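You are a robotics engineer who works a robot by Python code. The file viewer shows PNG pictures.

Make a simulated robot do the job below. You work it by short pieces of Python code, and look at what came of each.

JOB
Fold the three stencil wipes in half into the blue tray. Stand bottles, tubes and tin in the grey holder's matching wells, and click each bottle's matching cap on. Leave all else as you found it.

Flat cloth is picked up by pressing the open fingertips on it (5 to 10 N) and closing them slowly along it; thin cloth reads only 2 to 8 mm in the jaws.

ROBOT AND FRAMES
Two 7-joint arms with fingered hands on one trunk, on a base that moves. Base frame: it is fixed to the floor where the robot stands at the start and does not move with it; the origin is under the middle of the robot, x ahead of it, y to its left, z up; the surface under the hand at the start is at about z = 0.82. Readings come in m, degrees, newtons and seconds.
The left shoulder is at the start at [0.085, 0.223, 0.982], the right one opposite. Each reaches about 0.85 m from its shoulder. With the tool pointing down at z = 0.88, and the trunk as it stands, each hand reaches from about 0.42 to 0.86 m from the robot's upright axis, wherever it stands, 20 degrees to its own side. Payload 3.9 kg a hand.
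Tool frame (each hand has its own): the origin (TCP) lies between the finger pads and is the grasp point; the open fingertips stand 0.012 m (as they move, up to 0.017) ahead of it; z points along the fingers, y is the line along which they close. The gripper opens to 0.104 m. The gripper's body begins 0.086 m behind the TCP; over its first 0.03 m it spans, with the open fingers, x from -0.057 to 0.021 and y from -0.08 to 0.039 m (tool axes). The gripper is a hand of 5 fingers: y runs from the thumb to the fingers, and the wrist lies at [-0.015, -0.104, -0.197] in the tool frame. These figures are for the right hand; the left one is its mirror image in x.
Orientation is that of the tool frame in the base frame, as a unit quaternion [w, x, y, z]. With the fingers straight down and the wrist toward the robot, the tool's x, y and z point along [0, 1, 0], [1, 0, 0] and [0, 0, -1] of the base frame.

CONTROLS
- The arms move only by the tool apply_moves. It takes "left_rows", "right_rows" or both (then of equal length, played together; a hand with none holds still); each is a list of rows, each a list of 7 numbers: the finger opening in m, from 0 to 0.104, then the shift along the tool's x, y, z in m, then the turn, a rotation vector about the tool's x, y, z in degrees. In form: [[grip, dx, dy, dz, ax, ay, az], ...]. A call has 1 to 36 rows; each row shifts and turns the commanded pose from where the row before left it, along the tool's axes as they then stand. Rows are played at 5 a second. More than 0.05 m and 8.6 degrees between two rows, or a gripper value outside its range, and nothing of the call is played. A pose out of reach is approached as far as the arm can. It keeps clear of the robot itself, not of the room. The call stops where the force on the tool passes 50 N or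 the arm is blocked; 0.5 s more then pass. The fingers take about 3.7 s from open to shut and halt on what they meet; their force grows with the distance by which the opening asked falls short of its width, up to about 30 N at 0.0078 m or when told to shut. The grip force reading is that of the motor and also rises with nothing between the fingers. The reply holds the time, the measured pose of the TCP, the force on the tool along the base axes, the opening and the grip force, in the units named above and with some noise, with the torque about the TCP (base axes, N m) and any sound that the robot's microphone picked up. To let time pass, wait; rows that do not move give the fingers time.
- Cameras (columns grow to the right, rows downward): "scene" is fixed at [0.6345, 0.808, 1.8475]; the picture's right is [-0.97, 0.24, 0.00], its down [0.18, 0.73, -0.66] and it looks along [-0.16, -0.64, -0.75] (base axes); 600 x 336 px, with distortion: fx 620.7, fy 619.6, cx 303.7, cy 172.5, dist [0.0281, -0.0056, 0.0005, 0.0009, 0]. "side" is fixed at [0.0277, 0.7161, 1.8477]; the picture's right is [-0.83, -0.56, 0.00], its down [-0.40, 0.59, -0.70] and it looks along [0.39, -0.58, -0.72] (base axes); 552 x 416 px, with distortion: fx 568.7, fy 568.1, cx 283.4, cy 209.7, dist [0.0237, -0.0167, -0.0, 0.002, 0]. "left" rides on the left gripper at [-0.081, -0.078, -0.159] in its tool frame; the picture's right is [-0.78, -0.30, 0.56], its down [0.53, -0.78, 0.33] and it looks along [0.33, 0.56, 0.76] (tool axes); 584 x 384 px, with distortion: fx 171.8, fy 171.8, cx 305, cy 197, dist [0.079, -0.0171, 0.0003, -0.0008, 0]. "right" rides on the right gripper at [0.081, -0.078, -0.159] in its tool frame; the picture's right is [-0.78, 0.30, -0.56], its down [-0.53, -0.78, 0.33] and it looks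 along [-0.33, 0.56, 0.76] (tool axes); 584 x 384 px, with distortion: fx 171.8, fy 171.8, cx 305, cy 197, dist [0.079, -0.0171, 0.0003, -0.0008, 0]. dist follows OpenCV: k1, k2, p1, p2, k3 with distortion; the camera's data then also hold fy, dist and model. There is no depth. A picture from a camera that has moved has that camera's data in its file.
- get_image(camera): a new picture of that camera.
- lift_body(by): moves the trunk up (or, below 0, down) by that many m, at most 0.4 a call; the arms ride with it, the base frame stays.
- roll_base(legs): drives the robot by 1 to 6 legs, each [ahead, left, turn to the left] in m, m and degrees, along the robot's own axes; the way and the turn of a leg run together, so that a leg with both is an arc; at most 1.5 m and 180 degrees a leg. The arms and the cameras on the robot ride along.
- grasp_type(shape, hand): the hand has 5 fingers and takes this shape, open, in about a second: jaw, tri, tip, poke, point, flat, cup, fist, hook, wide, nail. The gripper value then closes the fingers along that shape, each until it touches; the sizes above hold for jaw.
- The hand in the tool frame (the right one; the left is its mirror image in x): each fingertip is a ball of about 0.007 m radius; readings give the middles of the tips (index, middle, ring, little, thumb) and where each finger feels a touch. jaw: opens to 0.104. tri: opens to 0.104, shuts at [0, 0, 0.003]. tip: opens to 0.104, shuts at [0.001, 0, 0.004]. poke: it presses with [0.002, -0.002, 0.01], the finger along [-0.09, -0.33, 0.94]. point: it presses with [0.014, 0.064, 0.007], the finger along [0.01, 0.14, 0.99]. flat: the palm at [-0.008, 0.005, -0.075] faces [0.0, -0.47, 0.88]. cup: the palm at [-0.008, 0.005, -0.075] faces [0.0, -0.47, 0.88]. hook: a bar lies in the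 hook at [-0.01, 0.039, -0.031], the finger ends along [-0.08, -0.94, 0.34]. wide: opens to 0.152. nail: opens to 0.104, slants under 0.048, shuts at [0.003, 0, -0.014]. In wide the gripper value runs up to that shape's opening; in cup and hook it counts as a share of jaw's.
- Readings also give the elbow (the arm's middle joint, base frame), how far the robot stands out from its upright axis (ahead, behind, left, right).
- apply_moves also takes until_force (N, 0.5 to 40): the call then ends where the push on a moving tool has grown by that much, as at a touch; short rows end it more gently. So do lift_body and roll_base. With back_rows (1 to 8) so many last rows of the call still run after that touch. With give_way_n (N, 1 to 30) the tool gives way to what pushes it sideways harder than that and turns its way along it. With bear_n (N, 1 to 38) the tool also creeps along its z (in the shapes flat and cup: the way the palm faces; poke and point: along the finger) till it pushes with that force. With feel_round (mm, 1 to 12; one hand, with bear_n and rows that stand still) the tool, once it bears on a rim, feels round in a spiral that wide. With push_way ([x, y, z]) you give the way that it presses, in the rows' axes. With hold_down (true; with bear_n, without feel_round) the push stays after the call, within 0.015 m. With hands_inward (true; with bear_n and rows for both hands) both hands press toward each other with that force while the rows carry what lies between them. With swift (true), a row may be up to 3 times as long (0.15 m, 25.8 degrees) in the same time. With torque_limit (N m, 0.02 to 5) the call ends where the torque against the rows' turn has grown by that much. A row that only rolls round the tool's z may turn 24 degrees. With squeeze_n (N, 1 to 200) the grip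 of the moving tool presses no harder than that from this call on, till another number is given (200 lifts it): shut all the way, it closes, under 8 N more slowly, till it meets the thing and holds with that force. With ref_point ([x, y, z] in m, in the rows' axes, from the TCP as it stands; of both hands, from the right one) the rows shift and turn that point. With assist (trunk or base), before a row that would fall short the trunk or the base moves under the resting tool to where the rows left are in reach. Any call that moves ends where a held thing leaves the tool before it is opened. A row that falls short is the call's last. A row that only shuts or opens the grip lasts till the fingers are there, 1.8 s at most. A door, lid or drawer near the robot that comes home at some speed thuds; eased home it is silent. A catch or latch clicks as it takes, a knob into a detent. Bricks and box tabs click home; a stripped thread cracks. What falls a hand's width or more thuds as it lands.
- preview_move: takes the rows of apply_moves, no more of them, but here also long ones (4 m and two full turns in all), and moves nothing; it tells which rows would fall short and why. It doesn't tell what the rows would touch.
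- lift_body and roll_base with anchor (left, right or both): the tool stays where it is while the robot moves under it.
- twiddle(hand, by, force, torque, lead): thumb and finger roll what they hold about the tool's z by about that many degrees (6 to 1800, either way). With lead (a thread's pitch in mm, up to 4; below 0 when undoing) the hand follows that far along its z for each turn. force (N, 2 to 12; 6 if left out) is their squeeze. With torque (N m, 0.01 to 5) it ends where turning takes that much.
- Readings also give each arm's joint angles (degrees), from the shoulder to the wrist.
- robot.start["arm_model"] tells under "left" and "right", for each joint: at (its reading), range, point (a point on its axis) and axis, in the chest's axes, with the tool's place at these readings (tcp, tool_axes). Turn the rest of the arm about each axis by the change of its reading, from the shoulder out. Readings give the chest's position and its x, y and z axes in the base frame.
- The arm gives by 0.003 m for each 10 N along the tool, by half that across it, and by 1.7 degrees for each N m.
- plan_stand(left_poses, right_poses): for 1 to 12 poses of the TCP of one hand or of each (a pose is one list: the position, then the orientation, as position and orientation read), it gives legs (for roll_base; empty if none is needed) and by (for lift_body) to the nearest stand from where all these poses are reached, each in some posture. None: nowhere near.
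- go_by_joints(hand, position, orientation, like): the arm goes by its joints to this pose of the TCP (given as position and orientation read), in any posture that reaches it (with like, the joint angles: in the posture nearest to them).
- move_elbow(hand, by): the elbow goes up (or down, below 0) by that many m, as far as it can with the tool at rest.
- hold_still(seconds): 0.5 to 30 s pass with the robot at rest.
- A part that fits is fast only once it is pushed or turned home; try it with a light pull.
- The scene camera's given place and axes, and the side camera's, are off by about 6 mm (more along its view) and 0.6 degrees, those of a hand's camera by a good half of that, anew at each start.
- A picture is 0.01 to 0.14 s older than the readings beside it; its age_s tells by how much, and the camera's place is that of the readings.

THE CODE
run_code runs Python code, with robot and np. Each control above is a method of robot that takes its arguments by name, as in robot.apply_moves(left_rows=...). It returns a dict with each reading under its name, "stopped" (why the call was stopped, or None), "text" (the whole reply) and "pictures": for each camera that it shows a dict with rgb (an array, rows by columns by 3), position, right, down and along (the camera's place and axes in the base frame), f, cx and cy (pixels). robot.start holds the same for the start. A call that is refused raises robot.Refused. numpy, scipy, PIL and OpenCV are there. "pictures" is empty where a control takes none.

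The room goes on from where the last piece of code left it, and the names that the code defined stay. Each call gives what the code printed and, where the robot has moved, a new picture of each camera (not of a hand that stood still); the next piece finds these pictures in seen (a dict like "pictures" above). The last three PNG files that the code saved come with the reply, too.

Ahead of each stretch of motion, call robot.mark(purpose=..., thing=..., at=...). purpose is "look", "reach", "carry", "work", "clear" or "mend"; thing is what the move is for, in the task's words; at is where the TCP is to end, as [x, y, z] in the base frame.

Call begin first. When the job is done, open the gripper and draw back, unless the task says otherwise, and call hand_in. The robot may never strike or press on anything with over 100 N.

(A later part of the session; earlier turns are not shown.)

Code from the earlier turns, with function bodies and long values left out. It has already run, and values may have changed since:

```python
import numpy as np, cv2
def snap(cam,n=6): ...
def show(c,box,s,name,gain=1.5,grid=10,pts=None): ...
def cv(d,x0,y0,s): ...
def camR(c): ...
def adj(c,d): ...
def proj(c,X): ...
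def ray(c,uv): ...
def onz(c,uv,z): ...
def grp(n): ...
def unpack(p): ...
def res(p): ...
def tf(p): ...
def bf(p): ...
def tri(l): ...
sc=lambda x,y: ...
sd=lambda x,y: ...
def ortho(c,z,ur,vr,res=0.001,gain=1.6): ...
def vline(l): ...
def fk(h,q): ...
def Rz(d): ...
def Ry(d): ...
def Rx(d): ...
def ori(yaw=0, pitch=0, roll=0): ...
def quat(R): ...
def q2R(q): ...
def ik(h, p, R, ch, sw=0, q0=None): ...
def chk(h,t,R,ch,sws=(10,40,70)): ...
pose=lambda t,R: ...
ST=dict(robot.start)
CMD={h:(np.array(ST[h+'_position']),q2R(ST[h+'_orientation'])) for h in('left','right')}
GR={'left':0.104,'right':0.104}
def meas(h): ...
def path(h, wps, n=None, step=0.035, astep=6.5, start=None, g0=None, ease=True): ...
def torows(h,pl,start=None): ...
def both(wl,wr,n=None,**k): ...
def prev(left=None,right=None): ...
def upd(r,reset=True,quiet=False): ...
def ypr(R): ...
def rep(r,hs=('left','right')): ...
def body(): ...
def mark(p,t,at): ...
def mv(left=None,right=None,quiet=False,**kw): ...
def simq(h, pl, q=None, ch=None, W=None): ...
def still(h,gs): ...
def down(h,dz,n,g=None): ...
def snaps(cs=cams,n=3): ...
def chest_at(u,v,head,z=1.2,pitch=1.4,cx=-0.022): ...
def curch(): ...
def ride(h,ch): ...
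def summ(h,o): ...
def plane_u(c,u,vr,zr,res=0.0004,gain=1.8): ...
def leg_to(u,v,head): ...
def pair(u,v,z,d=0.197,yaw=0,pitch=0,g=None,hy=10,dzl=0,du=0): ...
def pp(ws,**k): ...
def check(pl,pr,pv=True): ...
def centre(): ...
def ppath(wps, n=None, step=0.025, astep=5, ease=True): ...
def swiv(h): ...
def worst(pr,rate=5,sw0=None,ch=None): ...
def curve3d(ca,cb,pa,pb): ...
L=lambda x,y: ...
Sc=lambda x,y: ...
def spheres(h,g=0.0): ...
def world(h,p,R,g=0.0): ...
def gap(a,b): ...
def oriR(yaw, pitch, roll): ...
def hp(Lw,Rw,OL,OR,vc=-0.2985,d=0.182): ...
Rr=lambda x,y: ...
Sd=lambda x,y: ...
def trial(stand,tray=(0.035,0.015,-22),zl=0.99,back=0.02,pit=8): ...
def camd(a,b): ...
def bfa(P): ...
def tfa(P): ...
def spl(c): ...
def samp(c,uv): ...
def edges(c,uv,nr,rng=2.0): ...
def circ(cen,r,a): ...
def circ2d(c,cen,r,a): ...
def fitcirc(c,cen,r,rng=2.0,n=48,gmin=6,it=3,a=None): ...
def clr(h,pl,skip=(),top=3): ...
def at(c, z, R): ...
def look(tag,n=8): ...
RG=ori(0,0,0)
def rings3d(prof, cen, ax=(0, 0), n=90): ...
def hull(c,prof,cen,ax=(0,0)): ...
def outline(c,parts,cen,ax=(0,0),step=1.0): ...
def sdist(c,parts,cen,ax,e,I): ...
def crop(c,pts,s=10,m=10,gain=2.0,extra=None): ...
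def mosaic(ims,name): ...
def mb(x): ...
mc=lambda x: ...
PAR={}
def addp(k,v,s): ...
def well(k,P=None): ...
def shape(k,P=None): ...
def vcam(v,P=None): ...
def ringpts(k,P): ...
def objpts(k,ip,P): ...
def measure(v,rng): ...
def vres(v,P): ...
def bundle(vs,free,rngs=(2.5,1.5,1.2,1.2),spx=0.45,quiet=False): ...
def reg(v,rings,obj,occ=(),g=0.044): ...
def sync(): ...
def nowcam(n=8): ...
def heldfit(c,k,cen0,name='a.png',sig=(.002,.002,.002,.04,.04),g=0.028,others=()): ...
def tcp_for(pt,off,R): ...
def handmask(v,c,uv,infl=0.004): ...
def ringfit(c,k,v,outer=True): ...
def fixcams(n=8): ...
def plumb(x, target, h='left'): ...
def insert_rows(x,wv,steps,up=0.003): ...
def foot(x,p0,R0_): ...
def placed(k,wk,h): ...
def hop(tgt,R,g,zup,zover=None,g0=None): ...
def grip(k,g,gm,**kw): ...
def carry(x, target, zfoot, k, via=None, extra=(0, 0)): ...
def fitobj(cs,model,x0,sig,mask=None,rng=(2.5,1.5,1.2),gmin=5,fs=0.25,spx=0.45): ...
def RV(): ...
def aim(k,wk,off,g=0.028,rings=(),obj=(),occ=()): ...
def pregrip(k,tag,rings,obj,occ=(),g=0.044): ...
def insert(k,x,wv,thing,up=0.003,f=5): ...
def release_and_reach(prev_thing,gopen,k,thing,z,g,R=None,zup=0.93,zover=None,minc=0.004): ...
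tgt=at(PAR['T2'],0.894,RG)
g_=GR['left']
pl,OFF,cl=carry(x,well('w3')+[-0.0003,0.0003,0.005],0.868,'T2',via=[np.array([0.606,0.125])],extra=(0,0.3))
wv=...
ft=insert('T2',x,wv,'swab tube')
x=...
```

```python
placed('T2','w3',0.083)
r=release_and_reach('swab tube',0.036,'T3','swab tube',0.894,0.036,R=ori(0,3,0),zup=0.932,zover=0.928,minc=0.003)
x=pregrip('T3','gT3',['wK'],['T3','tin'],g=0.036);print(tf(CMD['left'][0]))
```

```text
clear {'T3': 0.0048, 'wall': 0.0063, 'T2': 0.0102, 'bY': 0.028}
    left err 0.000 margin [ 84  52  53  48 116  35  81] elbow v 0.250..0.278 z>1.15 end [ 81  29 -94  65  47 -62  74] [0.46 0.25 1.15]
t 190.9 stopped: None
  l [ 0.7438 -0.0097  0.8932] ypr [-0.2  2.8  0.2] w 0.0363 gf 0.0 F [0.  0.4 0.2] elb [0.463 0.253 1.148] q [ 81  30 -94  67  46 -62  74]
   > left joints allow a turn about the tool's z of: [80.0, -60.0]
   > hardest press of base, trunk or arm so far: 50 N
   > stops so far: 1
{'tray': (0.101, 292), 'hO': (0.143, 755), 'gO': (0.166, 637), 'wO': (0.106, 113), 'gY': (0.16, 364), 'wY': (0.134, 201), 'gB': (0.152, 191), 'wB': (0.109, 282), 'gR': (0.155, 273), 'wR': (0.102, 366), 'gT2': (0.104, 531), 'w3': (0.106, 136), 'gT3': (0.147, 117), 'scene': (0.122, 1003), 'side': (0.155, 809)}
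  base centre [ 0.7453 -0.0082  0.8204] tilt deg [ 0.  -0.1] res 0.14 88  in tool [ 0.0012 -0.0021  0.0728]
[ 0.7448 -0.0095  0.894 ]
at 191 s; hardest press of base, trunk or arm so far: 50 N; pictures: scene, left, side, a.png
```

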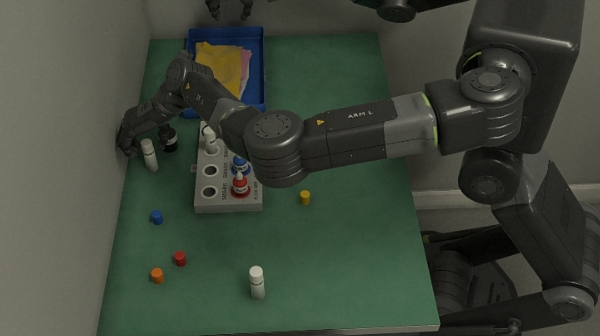

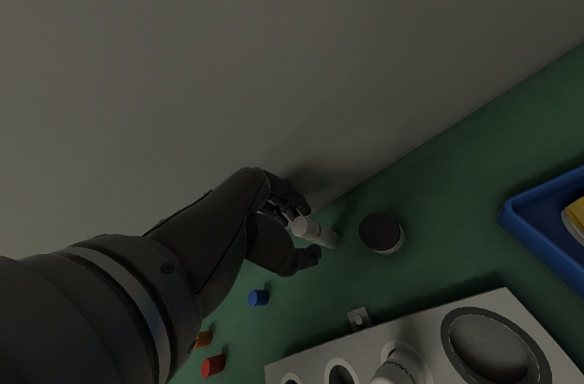

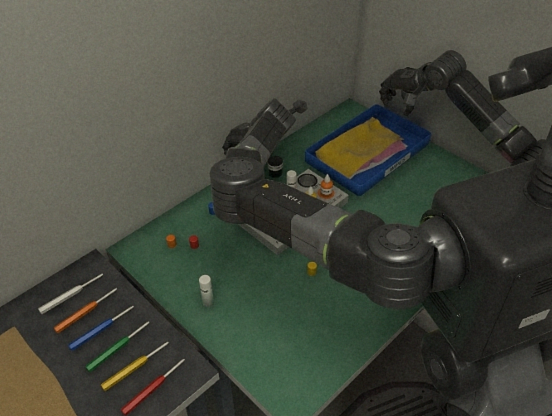

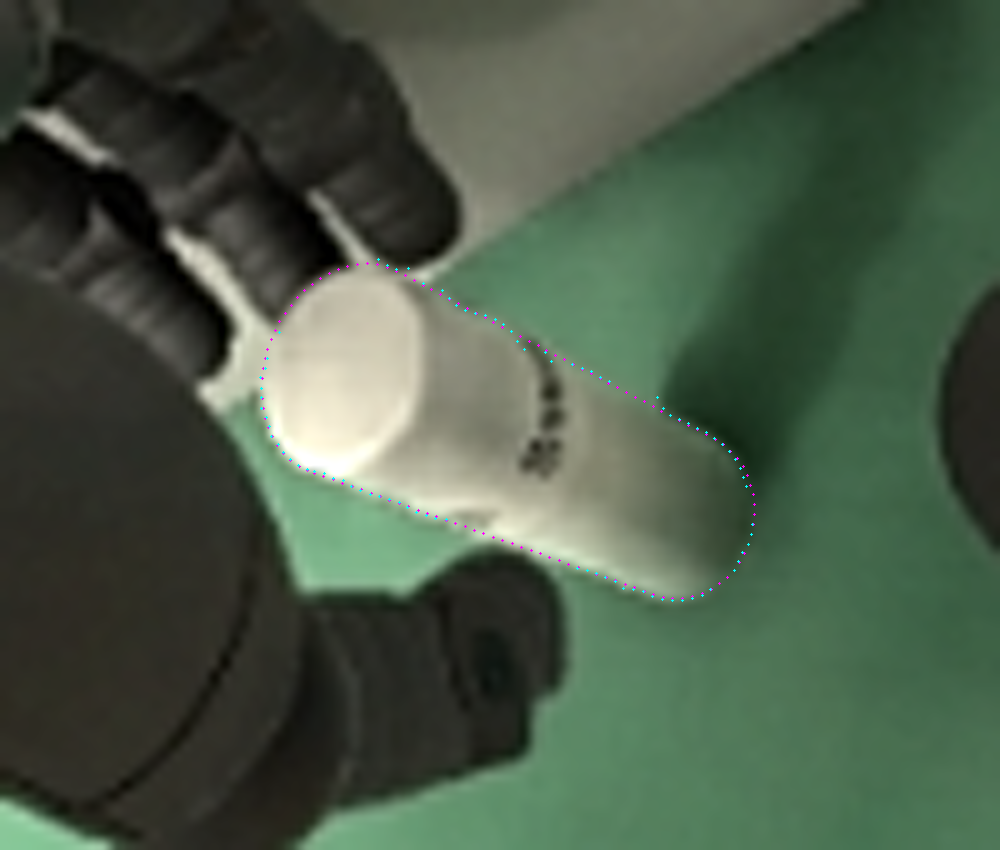

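```python
x=grip('T3',0.008,0.022)
pl,OFF,cl=carry(x,well('w2')+[-0.0003,0.0003,0.005],0.868,'T3',extra=(0,0.3));print(np.array([tf(a[0]) for a in pl]).round(3))
if cl>0.006 and ST['left_gripper_force']>7 and abs(x[2]-0.8204)<0.001:
    mark('carry','swab tube',tf(pl[-1][0])-[0,0,0.028]);r=mv(pl)
    c=look('w2');wv,x=aim('T3','w2',OFF,g=0.022,rings=['w2','wK'],obj=['tin'])
```

```text
w 0.017 f 12.5 ['left_touch: [[-0.0028, 0.0116, 0.0035], [0.0068, 0.0113, 0.0045], -, -, [-0.0004, -0.0116, 0.0031]]']
  base centre [ 0.7439 -0.0071  0.8205] tilt deg [-0.   0.3] res 0.18 72  in tool [ 0.0027 -0.0036  0.0721]
 held clear {'T2': 0.035, 'bB': 0.039, 'tin': 0.04} hand clear {'wall': 0.0141, 'bB': 0.0325, 'T2': 0.0355} other hand 0.165
    left err 0.000 margin [ 85  53  52  39 116  35  81] elbow v 0.256..0.333 z>1.16 end [ 83  44 -95 105  41 -80  91] [0.45 0.33 1.17]
[[ 0.744 -0.009  0.917]
 [ 0.732 -0.006  0.937]
 [ 0.695  0.003  0.941]
 [ 0.658  0.013  0.94 ]
 [ 0.632  0.02   0.937]
 [ 0.614  0.024  0.926]]
t 193.9 stopped: None
  l [0.6135 0.0242 0.9255] ypr [-0.2  2.8  0.7] w 0.0166 gf 12.2 F [ 0.   0.3 -0.6] elb [0.45  0.332 1.168] q [ 84  44 -96 105  42 -80  91]
   > left_touch: [[-0.0032, 0.0109, 0.0041], [0.0081, 0.0111, 0.004], -, -, [0.0002, -0.0114, 0.0014]]
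   > left joints allow a turn about the tool's z of: [220.0, -110.0]
   > hardest press of base, trunk or arm so far: 50 N
   > stops so far: 1
{'tray': (0.101, 293), 'hO': (0.142, 755), 'gO': (0.168, 637), 'wO': (0.105, 113), 'gY': (0.162, 362), 'wY': (0.134, 201), 'gB': (0.152, 191), 'wB': (0.109, 282), 'gR': (0.155, 273), 'wR': (0.103, 366), 'gT2': (0.106, 531), 'w3': (0.105, 136), 'gT3': (0.138, 116), 'w2': (0.085, 147), 'scene': (0.122, 1002), 'side': (0.154, 809)}
 dL [ 0.0002  0.0015 -0.0064  0.0082  0.0029 -0.0066] hold [ 0.5815 -0.0029  0.0033  0.8471] zt [0.8204] e [ 0.0001  0.0001  0.0001 -0.0002  0.0001  0.0007]
 ring seen [0.6139 0.0271 0.8471] 0.13 48 model [0.6138 0.0271 0.8471]
  base centre [0.6123 0.0288 0.8534] tilt deg [ 0.5 -1.1] res 0.16 77  in tool [ 0.0038 -0.0047  0.0721]
 ring - base [ 0.0015 -0.0017] height 0.0063
at 194 s; hardest press of base, trunk or arm so far: 50 N; pictures: scene, left, side, g.png, a.png
```

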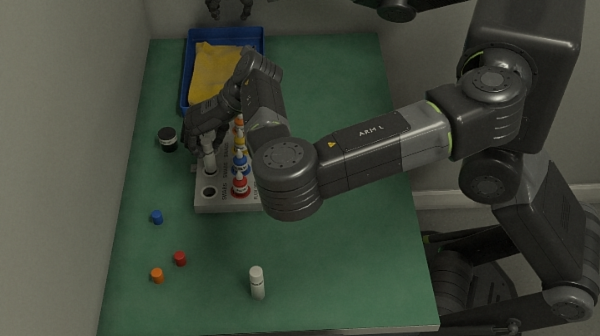

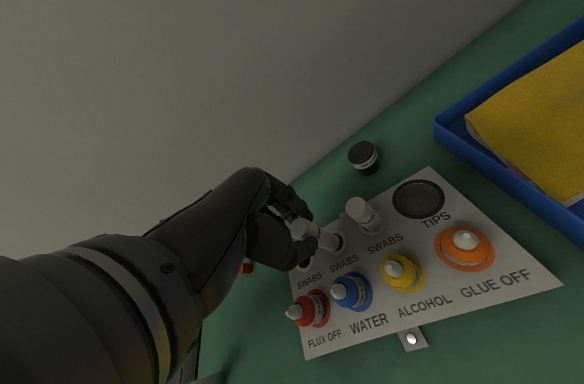

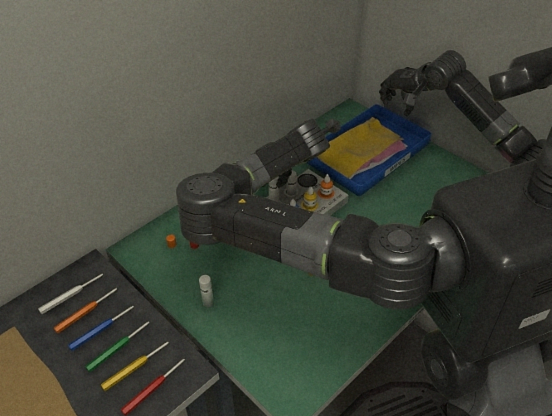

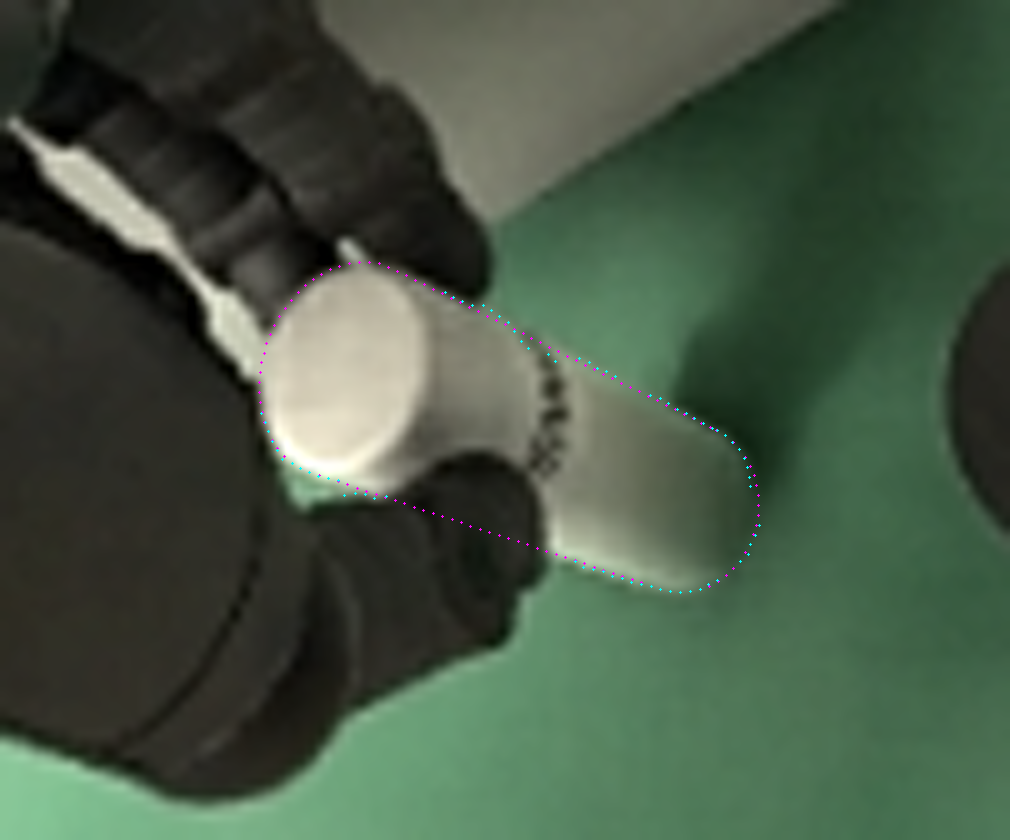

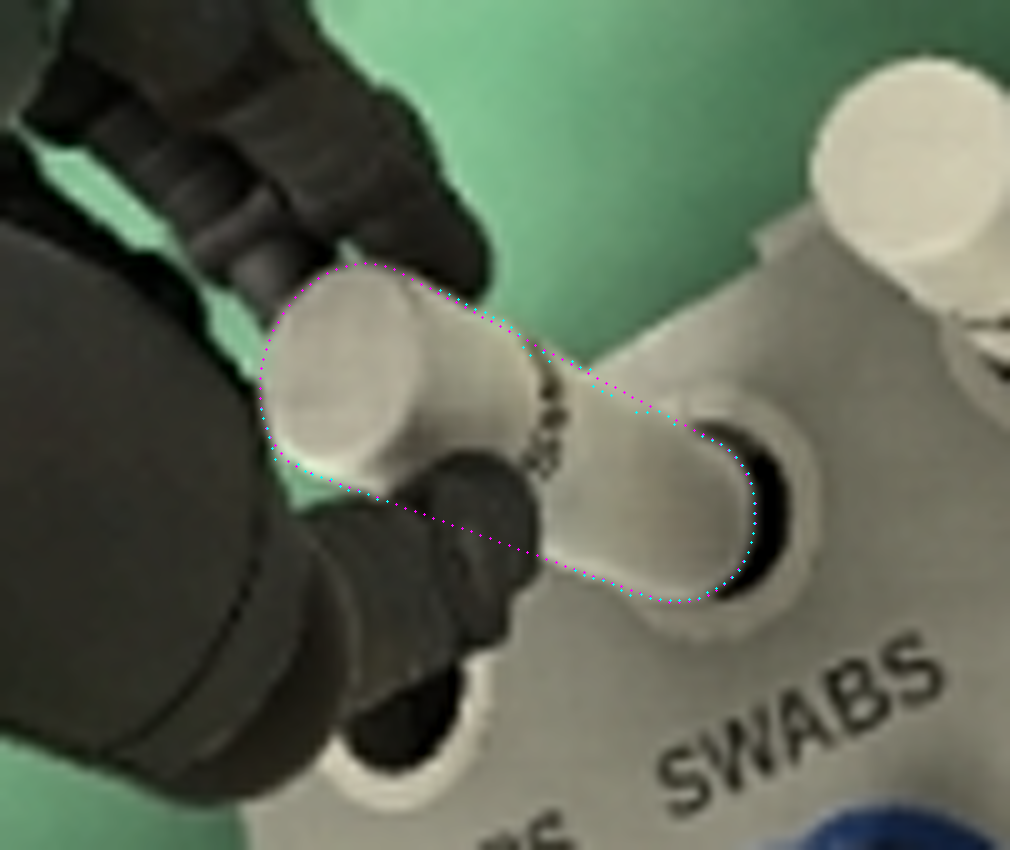

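```python
ft=insert('T3',x,wv,'swab tube')
if ft[2]<0.8262: placed('T3','w2',0.083)
for yaw in(0,10):
    R=ori(yaw,0,0);tgt=at(PAR['T1'],0.894,R);g_=GR['left'];GR['left']=0.036;pl=hop(tgt,R,0.04,0.932,0.928);GR['left']=g_;check(pl,None);print(clr('left',pl))
```

```text
t 197.0 stopped: stopped in row 12 (left hand): the force on the tool changed by as much as was asked; the commanded pose now lies on the row's line, as far along as the tool got
  l [0.6148 0.0234 0.8973] ypr [-0.1  3.3 -0. ] w 0.0166 gf 11.6 F [-0.1  0.6  1.4] elb [0.448 0.332 1.153] q [ 80  44 -96 104  38 -78  93]
   > left_touch: [[-0.0021, 0.0114, 0.0038], [0.0077, 0.0111, 0.004], -, -, [0.0013, -0.0109, 0.0029]]
   > left joints allow a turn about the tool's z of: [60.0, -110.0]
   > hardest press of base, trunk or arm so far: 50 N
   > stops so far: 1
   > stopped in row 12 (left hand): the force on the tool changed by as much as was asked; the commanded pose now lies on the row's line, as far along as the tool got
FOOT [0.6142 0.0272 0.8251]
    left err 0.000 margin [ 86  44  43  12 119  35  81] elbow v 0.339..0.549 z>1.17 end [  79  101 -104  129   37  -51   73] [0.23 0.55 1.21]
PREVIEW every row is in reach
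left fingertips at the last pose, as now bent (base frame): [[0.579, 0.204, 0.887], [0.582, 0.22, 0.887], [0.579, 0.238, 0.891], [0.584, 0.253, 0.903], [0.548, 0.216, 0.889]]
{'T1': 0.007, 'T3': 0.0143, 'bR': 0.0192}
    left err 0.000 margin [ 86  47  44  11 122  34  81] elbow v 0.339..0.545 z>1.17 end [  78   98 -103  130   34  -60   85] [0.24 0.54 1.2 ]
PREVIEW every row is in reach
left fingertips at the last pose, as now bent (base frame): [[0.58, 0.206, 0.888], [0.581, 0.223, 0.888], [0.575, 0.24, 0.891], [0.577, 0.255, 0.903], [0.549, 0.213, 0.89]]
{'T1': 0.007, 'T3': 0.0143, 'bR': 0.0192}
at 197 s; hardest press of base, trunk or arm so far: 50 N; pictures: scene, left, side
```

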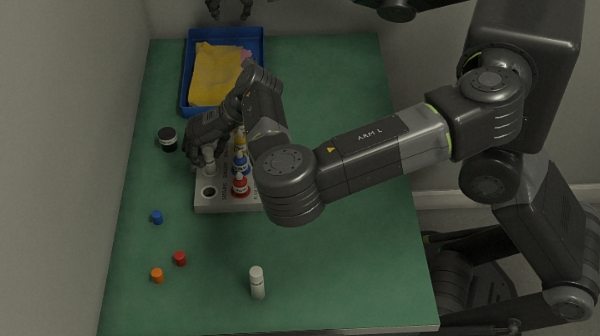

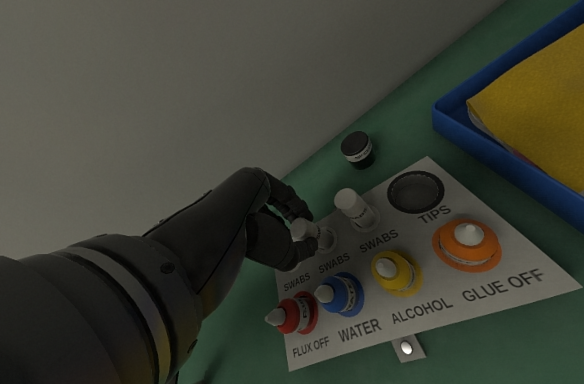

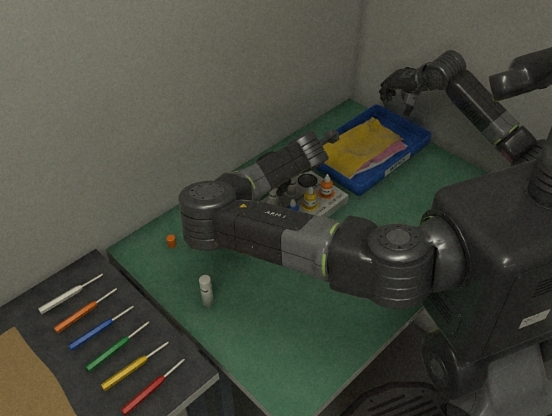

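```python
tgt=at(PAR['T1'],0.894,RG)
mark('clear','swab tube',tf(CMD['left'][0]));mv(still('left',[0.036]),quiet=True)
pl=hop(tgt+[0,0,0.0],RG,0.044,0.932,0.934);pl1=pl[:-2];print(tf(pl1[-1][0]))
mark('reach','swab tube',tgt);r=mv(pl1)
err=meas('left')[0]-CMD['left'][0];print('err',err.round(4))
if np.linalg.norm(err[:2])<0.004 and not r['stopped']:
    r=mv(path('left',[(tgt,RG,0.044)],n=3))
    x=pregrip('T1','gT1',[],['T1','cO','cR','cB'],g=0.044);print(tf(CMD['left'][0]))
```

```text
[0.5134 0.3188 0.926 ]
t 201.6 stopped: None
  l [0.5126 0.319  0.9235] ypr [ 0.2  0.2 -0.5] w 0.0429 gf 0.1 F [-0.2  0.4 -0.1] elb [0.213 0.55  1.209] q [ 81 103 -99 131  43 -54  69]
   > left joints allow a turn about the tool's z of: [220.0, -110.0]
   > hardest press of base, trunk or arm so far: 50 N
   > stops so far: 1
err [-0.0008  0.0003 -0.0025]
t 202.5 stopped: None
  l [0.5125 0.3183 0.8916] ypr [ 0.1  0.2 -0.5] w 0.0429 gf 0.0 F [-0.3  0.3 -0.2] elb [0.226 0.547 1.207] q [  78  101 -103  129   36  -51   75]
   > left joints allow a turn about the tool's z of: [30.0, -110.0]
   > hardest press of base, trunk or arm so far: 50 N
   > stops so far: 1
{'tray': (0.102, 294), 'hO': (0.145, 755), 'gO': (0.168, 637), 'wO': (0.103, 115), 'gY': (0.16, 362), 'wY': (0.137, 200), 'gB': (0.15, 191), 'wB': (0.106, 282), 'gR': (0.148, 272), 'wR': (0.101, 368), 'gT2': (0.109, 532), 'w3': (0.103, 137), 'gT3': (0.14, 116), 'w2': (0.088, 147), 'gT1': (0.113, 207), 'scene': (0.123, 1002), 'side': (0.158, 811)}
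  base centre [0.5131 0.3216 0.8204] tilt deg [ 0. -0.] res 0.14 102  in tool [0.0038 0.0004 0.0712]
[0.5134 0.3188 0.894 ]
at 203 s; hardest press of base, trunk or arm so far: 50 N; pictures: scene, left, side, a.png
```

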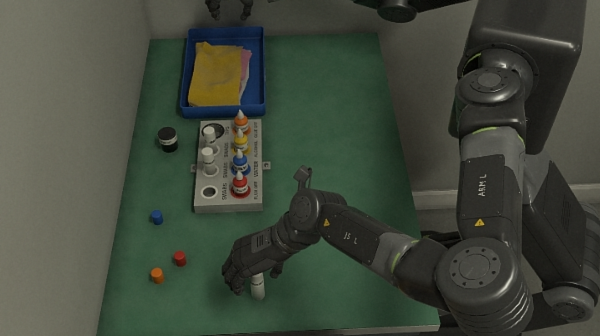

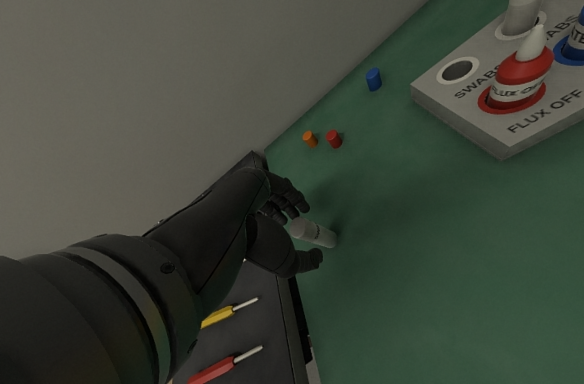

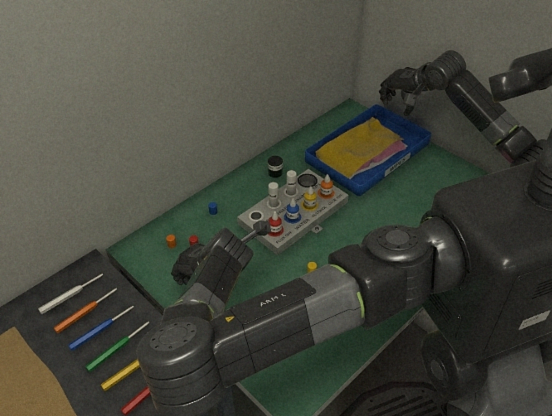

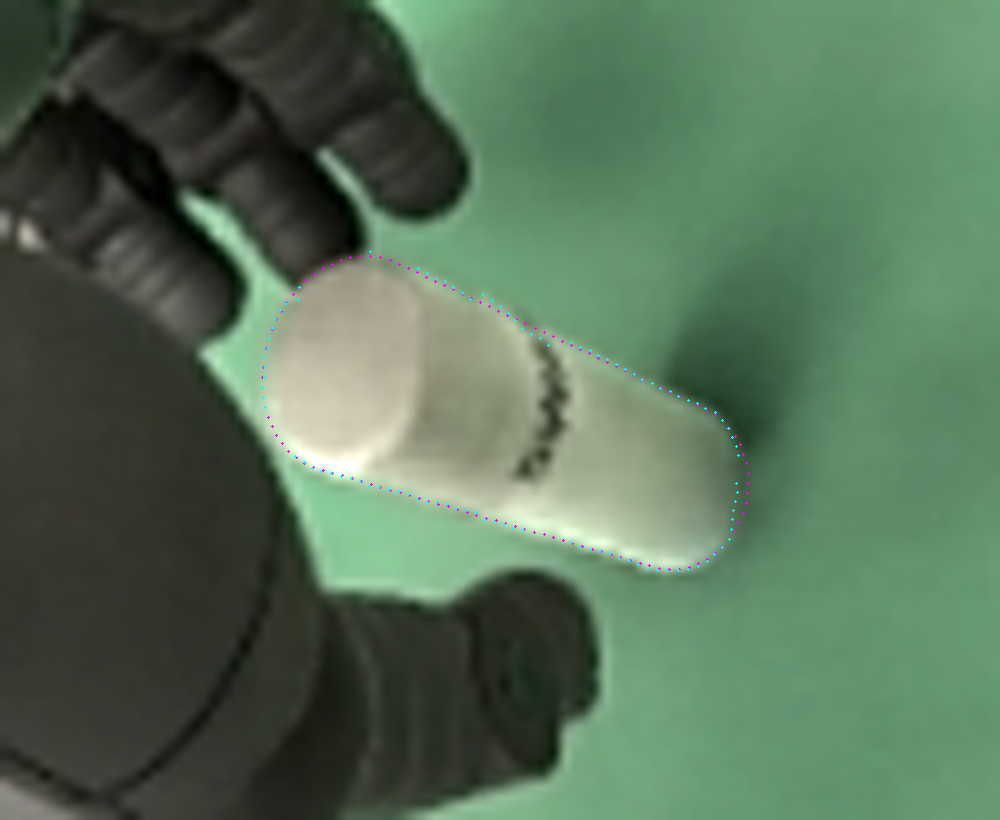

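```python
x=grip('T1',0.008,0.022)
e_=tfa(CMD['left'][0]-meas('left')[0]);print(e_)
pl,OFF,cl=carry(x,well('w1')+[-0.0003,0.0003,0.0055]-e_,0.868,'T1',via=[np.array([0.598,0.165])]);print(np.array([tf(a[0]) for a in pl]).round(3))
if cl>0.006 and ST['left_gripper_force']>7 and abs(x[2]-0.8204)<0.001:
    mark('carry','swab tube',tf(pl[-1][0])-[0,0,0.028]);r=mv(pl)
    c=look('w1');wv,x=aim('T1','w1',OFF,g=0.022,rings=['w1','wK'],obj=['tin'])
```

```text
w 0.0192 f 8.2 ['left_touch: [[-0.0037, 0.0116, 0.0037], [0.0089, 0.0121, 0.004], -, -, [0.0009, -0.01, 0.0019]]']
  base centre [0.5118 0.3219 0.8204] tilt deg [0.9 0. ] res 0.19 73  in tool [ 0.004  -0.0009  0.0713]
[0.0009 0.0003 0.0022]
 held clear {'bR': 0.037, 'T3': 0.037, 'bB': 0.061} hand clear {'bR': 0.0314, 'T3': 0.034, 'bB': 0.0566} other hand 0.225
    left err 0.000 margin [ 86  45  48  13 118  39  86] elbow v 0.387..0.550 z>1.17 end [ 82  54 -94 109  43 -76  86] [0.43 0.39 1.17]
[[0.514 0.318 0.919]
 [0.519 0.306 0.937]
 [0.534 0.274 0.942]
 [0.558 0.24  0.942]
 [0.584 0.201 0.942]
 [0.598 0.163 0.942]
 [0.605 0.128 0.94 ]
 [0.609 0.102 0.937]
 [0.613 0.084 0.924]]
t 206.4 stopped: None
  l [0.6123 0.0836 0.9228] ypr [ 0.1  1.2 -0.5] w 0.0178 gf 8.4 F [-0.2  0.7 -0.2] elb [0.425 0.389 1.17 ] q [ 83  55 -95 110  43 -76  88]
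   > left_touch: [[-0.0049, 0.0116, 0.0039], [0.0091, 0.0106, 0.0034], -, -, [0.0006, -0.0108, 0.0029]]
   > left joints allow a turn about the tool's z of: [220.0, -110.0]
   > hardest press of base, trunk or arm so far: 50 N
   > stops so far: 1
{'tray': (0.101, 295), 'hO': (0.142, 757), 'gO': (0.169, 638), 'wO': (0.102, 115), 'gY': (0.159, 363), 'wY': (0.138, 200), 'gB': (0.15, 191), 'wB': (0.106, 282), 'gR': (0.147, 272), 'wR': (0.101, 368), 'gT2': (0.109, 533), 'w3': (0.101, 137), 'gT3': (0.141, 116), 'w2': (0.088, 146), 'gT1': (0.115, 208), 'w1': (0.085, 136), 'scene': (0.126, 1005), 'side': (0.159, 809)}
 dL [ 0.0003  0.0015 -0.0065  0.0085  0.0028 -0.0066] hold [ 0.5814 -0.003   0.0033  0.8471] zt [0.8204] e [0.0002 0.0001 0.     0.0002 0.0004 0.0005]
 ring seen [0.6134 0.0867 0.8471] 0.05 47 model [0.6136 0.0869 0.8471]
  base centre [0.6138 0.087  0.8514] tilt deg [-1.5 -0.1] res 0.18 72  in tool [0.0041 0.     0.0714]
 ring - base [-0.0003 -0.0003] height 0.0043
at 206 s; hardest press of base, trunk or arm so far: 50 N; pictures: scene, left, side, g.png, a.png
```

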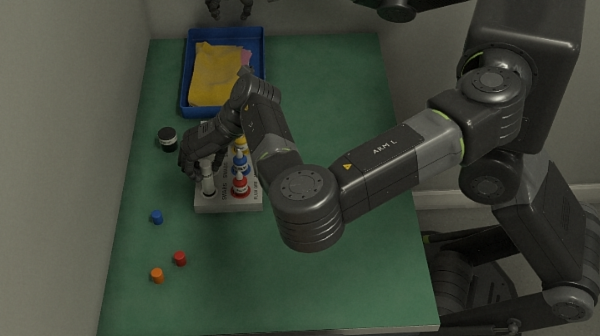

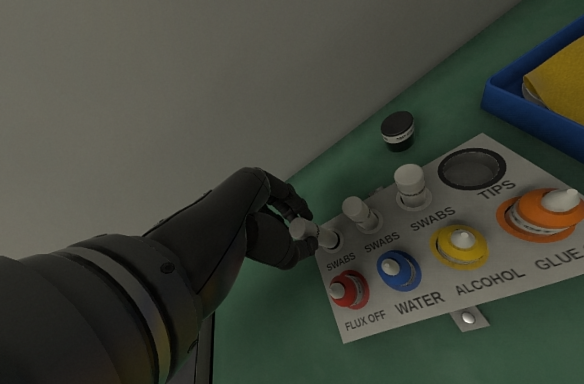

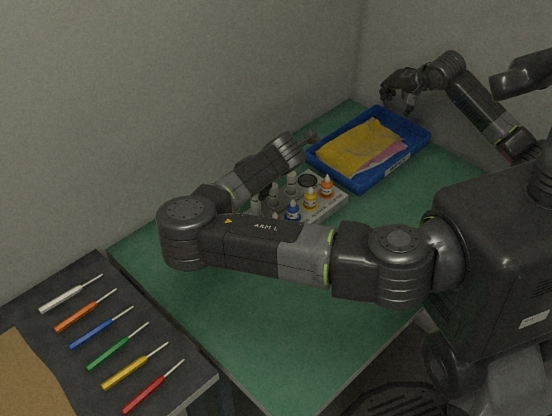

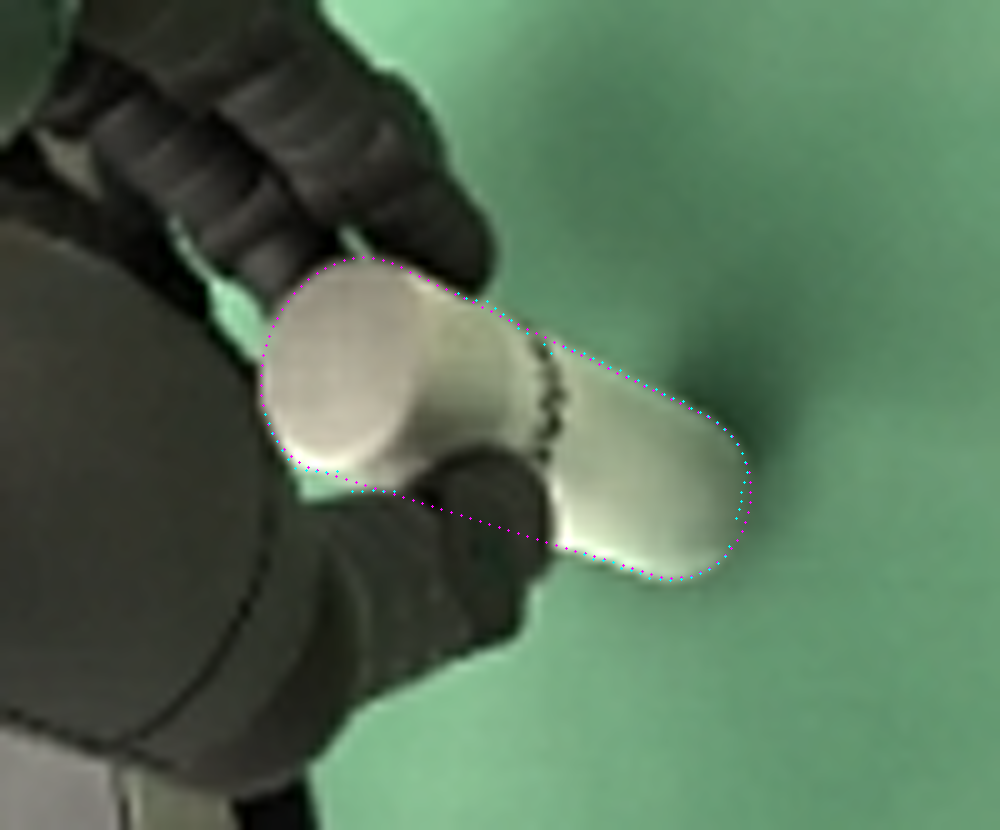

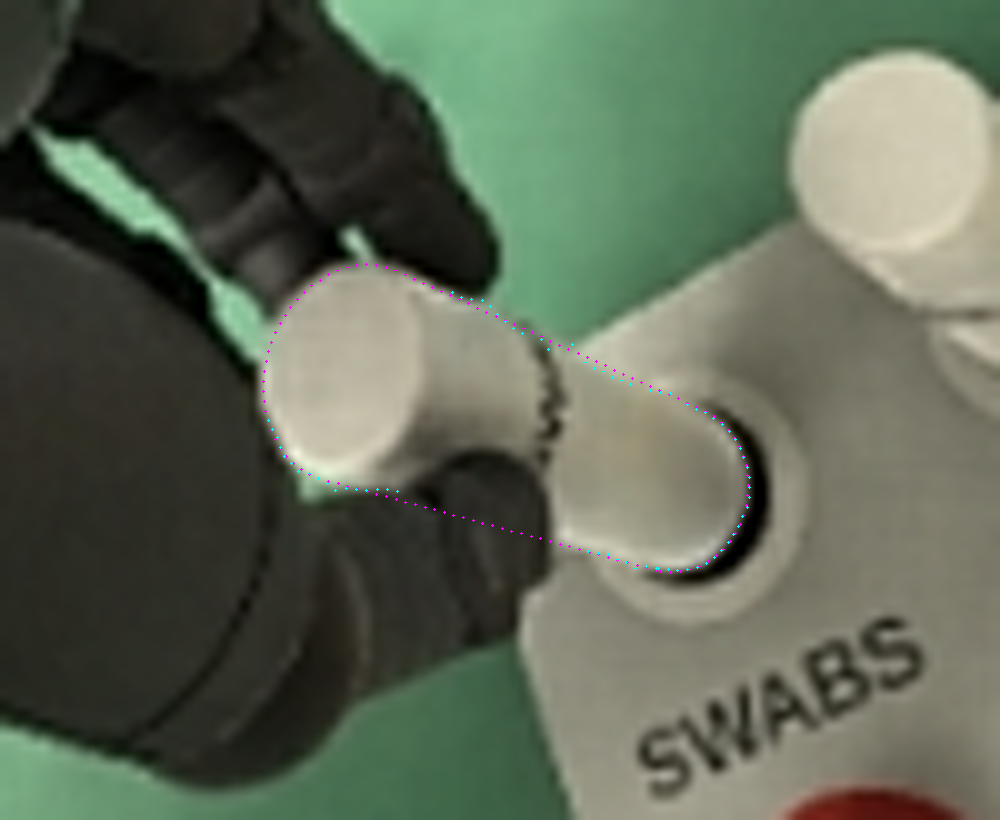

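```python
x[3:5]*=0.7
ft=insert('T1',x,wv,'swab tube')
if ft[2]<0.8262:
    placed('T1','w1',0.083)
    RT=ori(-42,0,0);XG=np.array([0.002,0,0])
    tgt=at(PAR['tin'],0.8595,RT)
    mark('clear','swab tube',tf(CMD['left'][0]));mv(still('left',[0.036]),quiet=True)
    p0=tf(CMD['left'][0])
    pl=path('left',[(np.r_[p0[:2],0.920],None,None),(np.r_[p0[:2]+[0.014,-0.012],0.938],ori(-4,0,0),0.04),(np.r_[tgt[:2]+[-0.012,0.03],0.928],ori(-36,0,0),0.056),(np.r_[tgt[:2],0.892],RT,0.056)],step=0.037,ease=False)
    pl+=[(bf(tgt+[0,0,dz]),RT,0.056) for dz in(0.018,0.007,0)]
    print(np.array([tf(a[0]) for a in pl]).round(3));check(pl,None);print(clr('left',pl,top=5))
```

```text
t 209.6 stopped: stopped in row 12 (left hand): the force on the tool changed by as much as was asked; the commanded pose now lies on the row's line, as far along as the tool got
  l [0.6144 0.0828 0.8954] ypr [-0.   0.1 -0.4] w 0.0196 gf 11.8 F [-0.2  0.5  0.5] elb [0.426 0.384 1.158] q [ 80  54 -95 108  41 -73  88]
   > left_touch: [[-0.004, 0.01, 0.0032], [0.009, 0.0127, 0.0039], -, -, [0.0011, -0.0109, 0.0025]]
   > left joints allow a turn about the tool's z of: [220.0, -110.0]
   > hardest press of base, trunk or arm so far: 50 N
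   > stops so far: 1
   > stopped in row 12 (left hand): the force on the tool changed by as much as was asked; the commanded pose now lies on the row's line, as far along as the tool got
FOOT [0.6145 0.0864 0.824 ]
[[ 0.618  0.08   0.93 ]
 [ 0.638  0.06   0.938]
 [ 0.653  0.039  0.937]
 [ 0.668  0.016  0.936]
 [ 0.682 -0.008  0.934]
 [ 0.694 -0.031  0.93 ]
 [ 0.704 -0.054  0.923]
 [ 0.713 -0.075  0.892]
 [ 0.713 -0.075  0.878]
 [ 0.713 -0.075  0.866]
 [ 0.713 -0.075  0.86 ]]
    left err 0.000 margin [85 49 53 36 91 40 89] elbow v 0.235..0.386 z>1.13 end [ 78  26 -92  58  72 -41  19] [0.46 0.23 1.13]
PREVIEW every row is in reach
left fingertips at the last pose, as now bent (base frame): [[0.694, -0.236, 0.855], [0.707, -0.226, 0.855], [0.721, -0.216, 0.859], [0.734, -0.208, 0.872], [0.668, -0.191, 0.856]]
{'tin': 0.007, 'T1': 0.013, 'wall': 0.0148, 'T3': 0.0192, 'bR': 0.0311}
at 211 s; hardest press of base, trunk or arm so far: 50 N; pictures: scene, left, side
```

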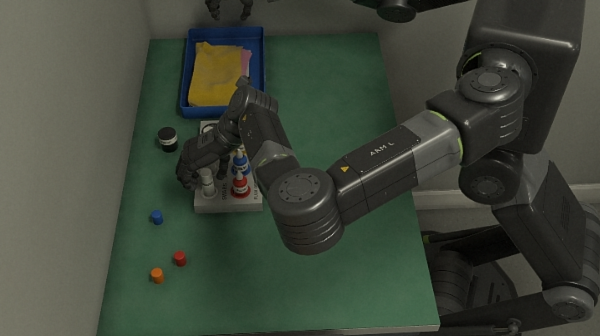

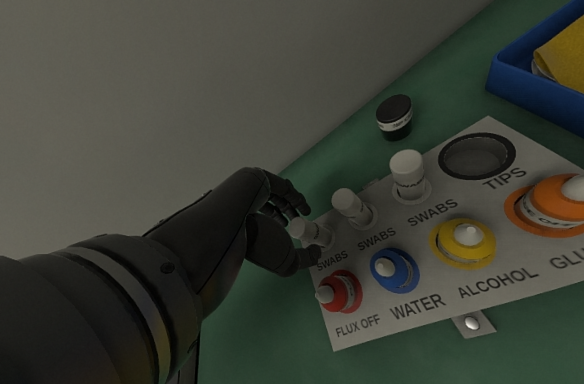

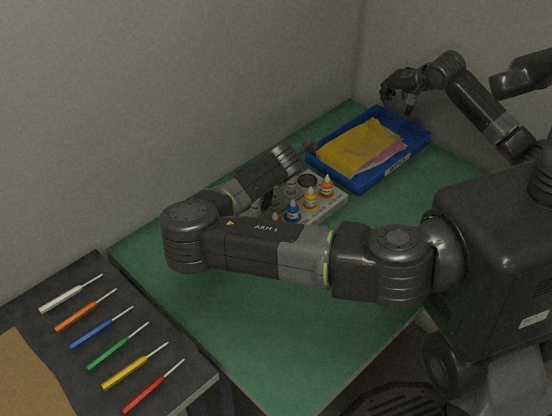

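```python
pl=pl[:-3]+[(bf(tgt+[0,0,dz]),RT,0.056) for dz in(0.022,0.013,0.005,0)]
mark('reach','tin',tgt);r=mv(pl)
x=pregrip('tin','gtin',['wK'],['tin'],g=0.055);print(tf(CMD['left'][0]))
```

```text
t 214.4 stopped: None
  l [ 0.7116 -0.0746  0.8586] ypr [-42.   -0.1   0.3] w 0.0548 gf 0.0 F [-0.1  0.3 -0.1] elb [0.46  0.238 1.13 ] q [ 78  27 -92  59  71 -41  21]
   > left joints allow a turn about the tool's z of: [40.0, -80.0]
   > hardest press of base, trunk or arm so far: 50 N
   > stops so far: 1
{'tray': (0.099, 288), 'hO': (0.145, 764), 'gO': (0.169, 638), 'wO': (0.107, 119), 'gY': (0.163, 362), 'wY': (0.143, 203), 'gB': (0.148, 193), 'wB': (0.104, 284), 'gR': (0.147, 273), 'wR': (0.1, 368), 'gT2': (0.11, 534), 'w3': (0.105, 140), 'gT3': (0.146, 116), 'w2': (0.089, 148), 'gT1': (0.114, 209), 'w1': (0.084, 138), 'gtin': (0.136, 84), 'scene': (0.125, 1005), 'side': (0.159, 809)}
  base centre [ 0.7148 -0.0746  0.8204] tilt deg [ 0. -0.] res 0.18 96  in tool [0.002  0.0025 0.0382]
[ 0.7128 -0.0754  0.8595]
at 214 s; hardest press of base, trunk or arm so far: 50 N; pictures: scene, left, side, a.png
```

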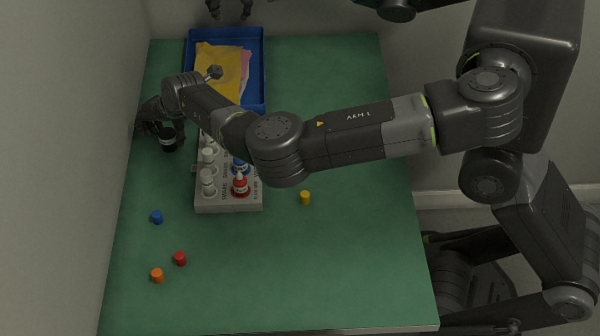

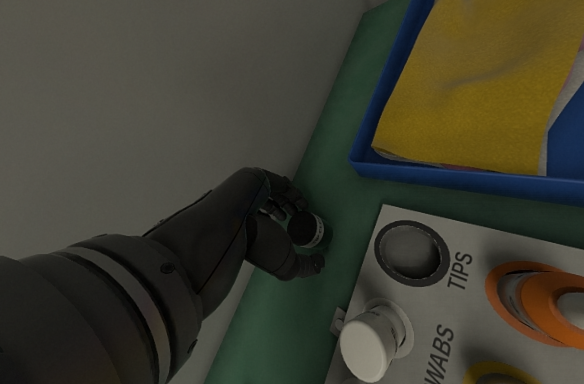

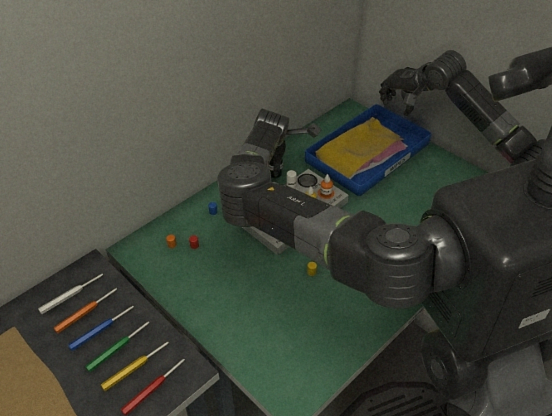

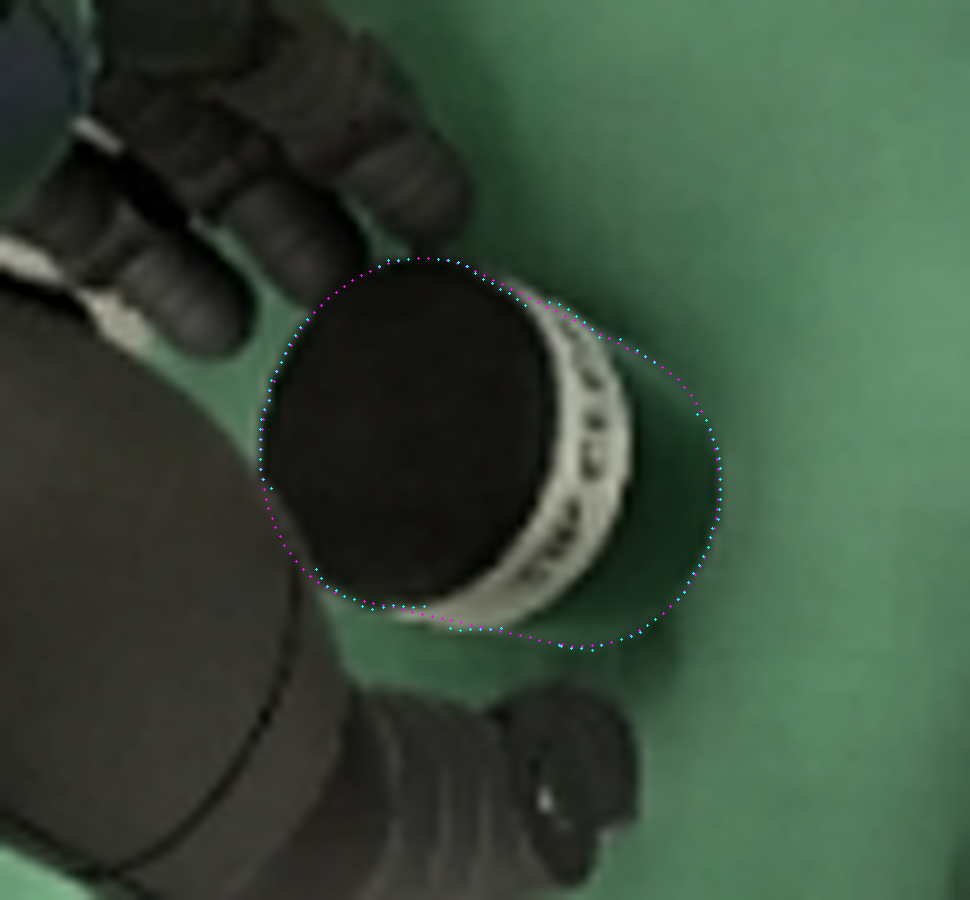

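```python
x=grip('tin',0.026,0.038)
e_=tfa(CMD['left'][0]-meas('left')[0]);print(e_)
x[3:5]*=0.7
pl,OFF,cl=carry(x,well('wK')+[0,-0.0005,0.005]-0.5*e_,0.872,'tin',via=[np.array([0.668,-0.094])]);print(np.array([tf(a[0]) for a in pl]).round(3))
if cl>0.006 and ST['left_gripper_force']>7 and abs(x[2]-0.8204)<0.001:
    mark('carry','tin',tf(pl[-1][0])-[0,0,0.028]);r=mv(pl)
    c=look('wK');wv,x=aim('tin','wK',OFF,g=0.038,rings=['wK'],obj=[])
```

```text
w 0.0348 f 8.3 ['left_touch: [[-0.0048, 0.0195, 0.0039], [0.0088, 0.0202, 0.0042], -, -, [-0.0002, -0.0176, 0.003]]']
  base centre [ 0.7136 -0.0746  0.8204] tilt deg [-1.4  0.1] res 0.15 65  in tool [0.0014 0.0012 0.0388]
[ 0.0011 -0.0003  0.0003]
 held clear {'T2': 0.03, 'bO': 0.031, 'bY': 0.055} hand clear {'T2': 0.0201, 'wall': 0.0222, 'bO': 0.0271} other hand 0.124
    left err 0.000 margin [ 87  50  52  58  92  64 126] elbow v 0.241..0.270 z>1.14 end [ 81  33 -95  86  57 -51  46] [0.46 0.27 1.15]
[[ 0.712 -0.076  0.884]
 [ 0.698 -0.078  0.907]
 [ 0.663 -0.095  0.911]
 [ 0.631 -0.094  0.905]
 [ 0.614 -0.095  0.891]]
t 217.2 stopped: None
  l [ 0.6122 -0.0937  0.8907] ypr [-41.9  -0.9  -0.8] w 0.0326 gf 11.9 F [-0.4  0.4 -1.1] elb [0.461 0.273 1.148] q [ 81  33 -94  87  56 -51  46]
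   > left_touch: [[-0.0042, 0.0199, 0.0044], [0.0093, 0.0203, 0.004], -, -, [0.0, -0.0178, 0.0029]]
   > left joints allow a turn about the tool's z of: [90.0, -120.0]
   > hardest press of base, trunk or arm so far: 50 N
   > stops so far: 1
{'tray': (0.1, 289), 'hO': (0.147, 764), 'gO': (0.169, 638), 'wO': (0.11, 121), 'gY': (0.163, 361), 'wY': (0.142, 201), 'gB': (0.147, 192), 'wB': (0.105, 284), 'gR': (0.148, 273), 'wR': (0.103, 369), 'gT2': (0.11, 534), 'w3': (0.106, 140), 'gT3': (0.145, 116), 'w2': (0.089, 147), 'gT1': (0.115, 209), 'w1': (0.086, 138), 'gtin': (0.138, 83), 'wK': (0.055, 18), 'scene': (0.125, 1003), 'side': (0.159, 808)}
 dL [ 0.0008  0.0008 -0.0066  0.0085  0.0027 -0.0066] hold [ 0.5818 -0.0038  0.0032  0.8471] zt [0.8204] e [-0.0001  0.0001 -0.      0.      0.      0.    ]
 ring seen [ 0.6148 -0.0935  0.8471] 0.06 34 model [ 0.6146 -0.0934  0.8471]
  base centre [ 0.6128 -0.0934  0.8518] tilt deg [-0.1 -0.9] res 0.25 69  in tool [0.0012 0.0008 0.0389]
 ring - base [ 0.002  -0.0001] height 0.0047
at 217 s; hardest press of base, trunk or arm so far: 50 N; pictures: scene, left, side, g.png, a.png
```

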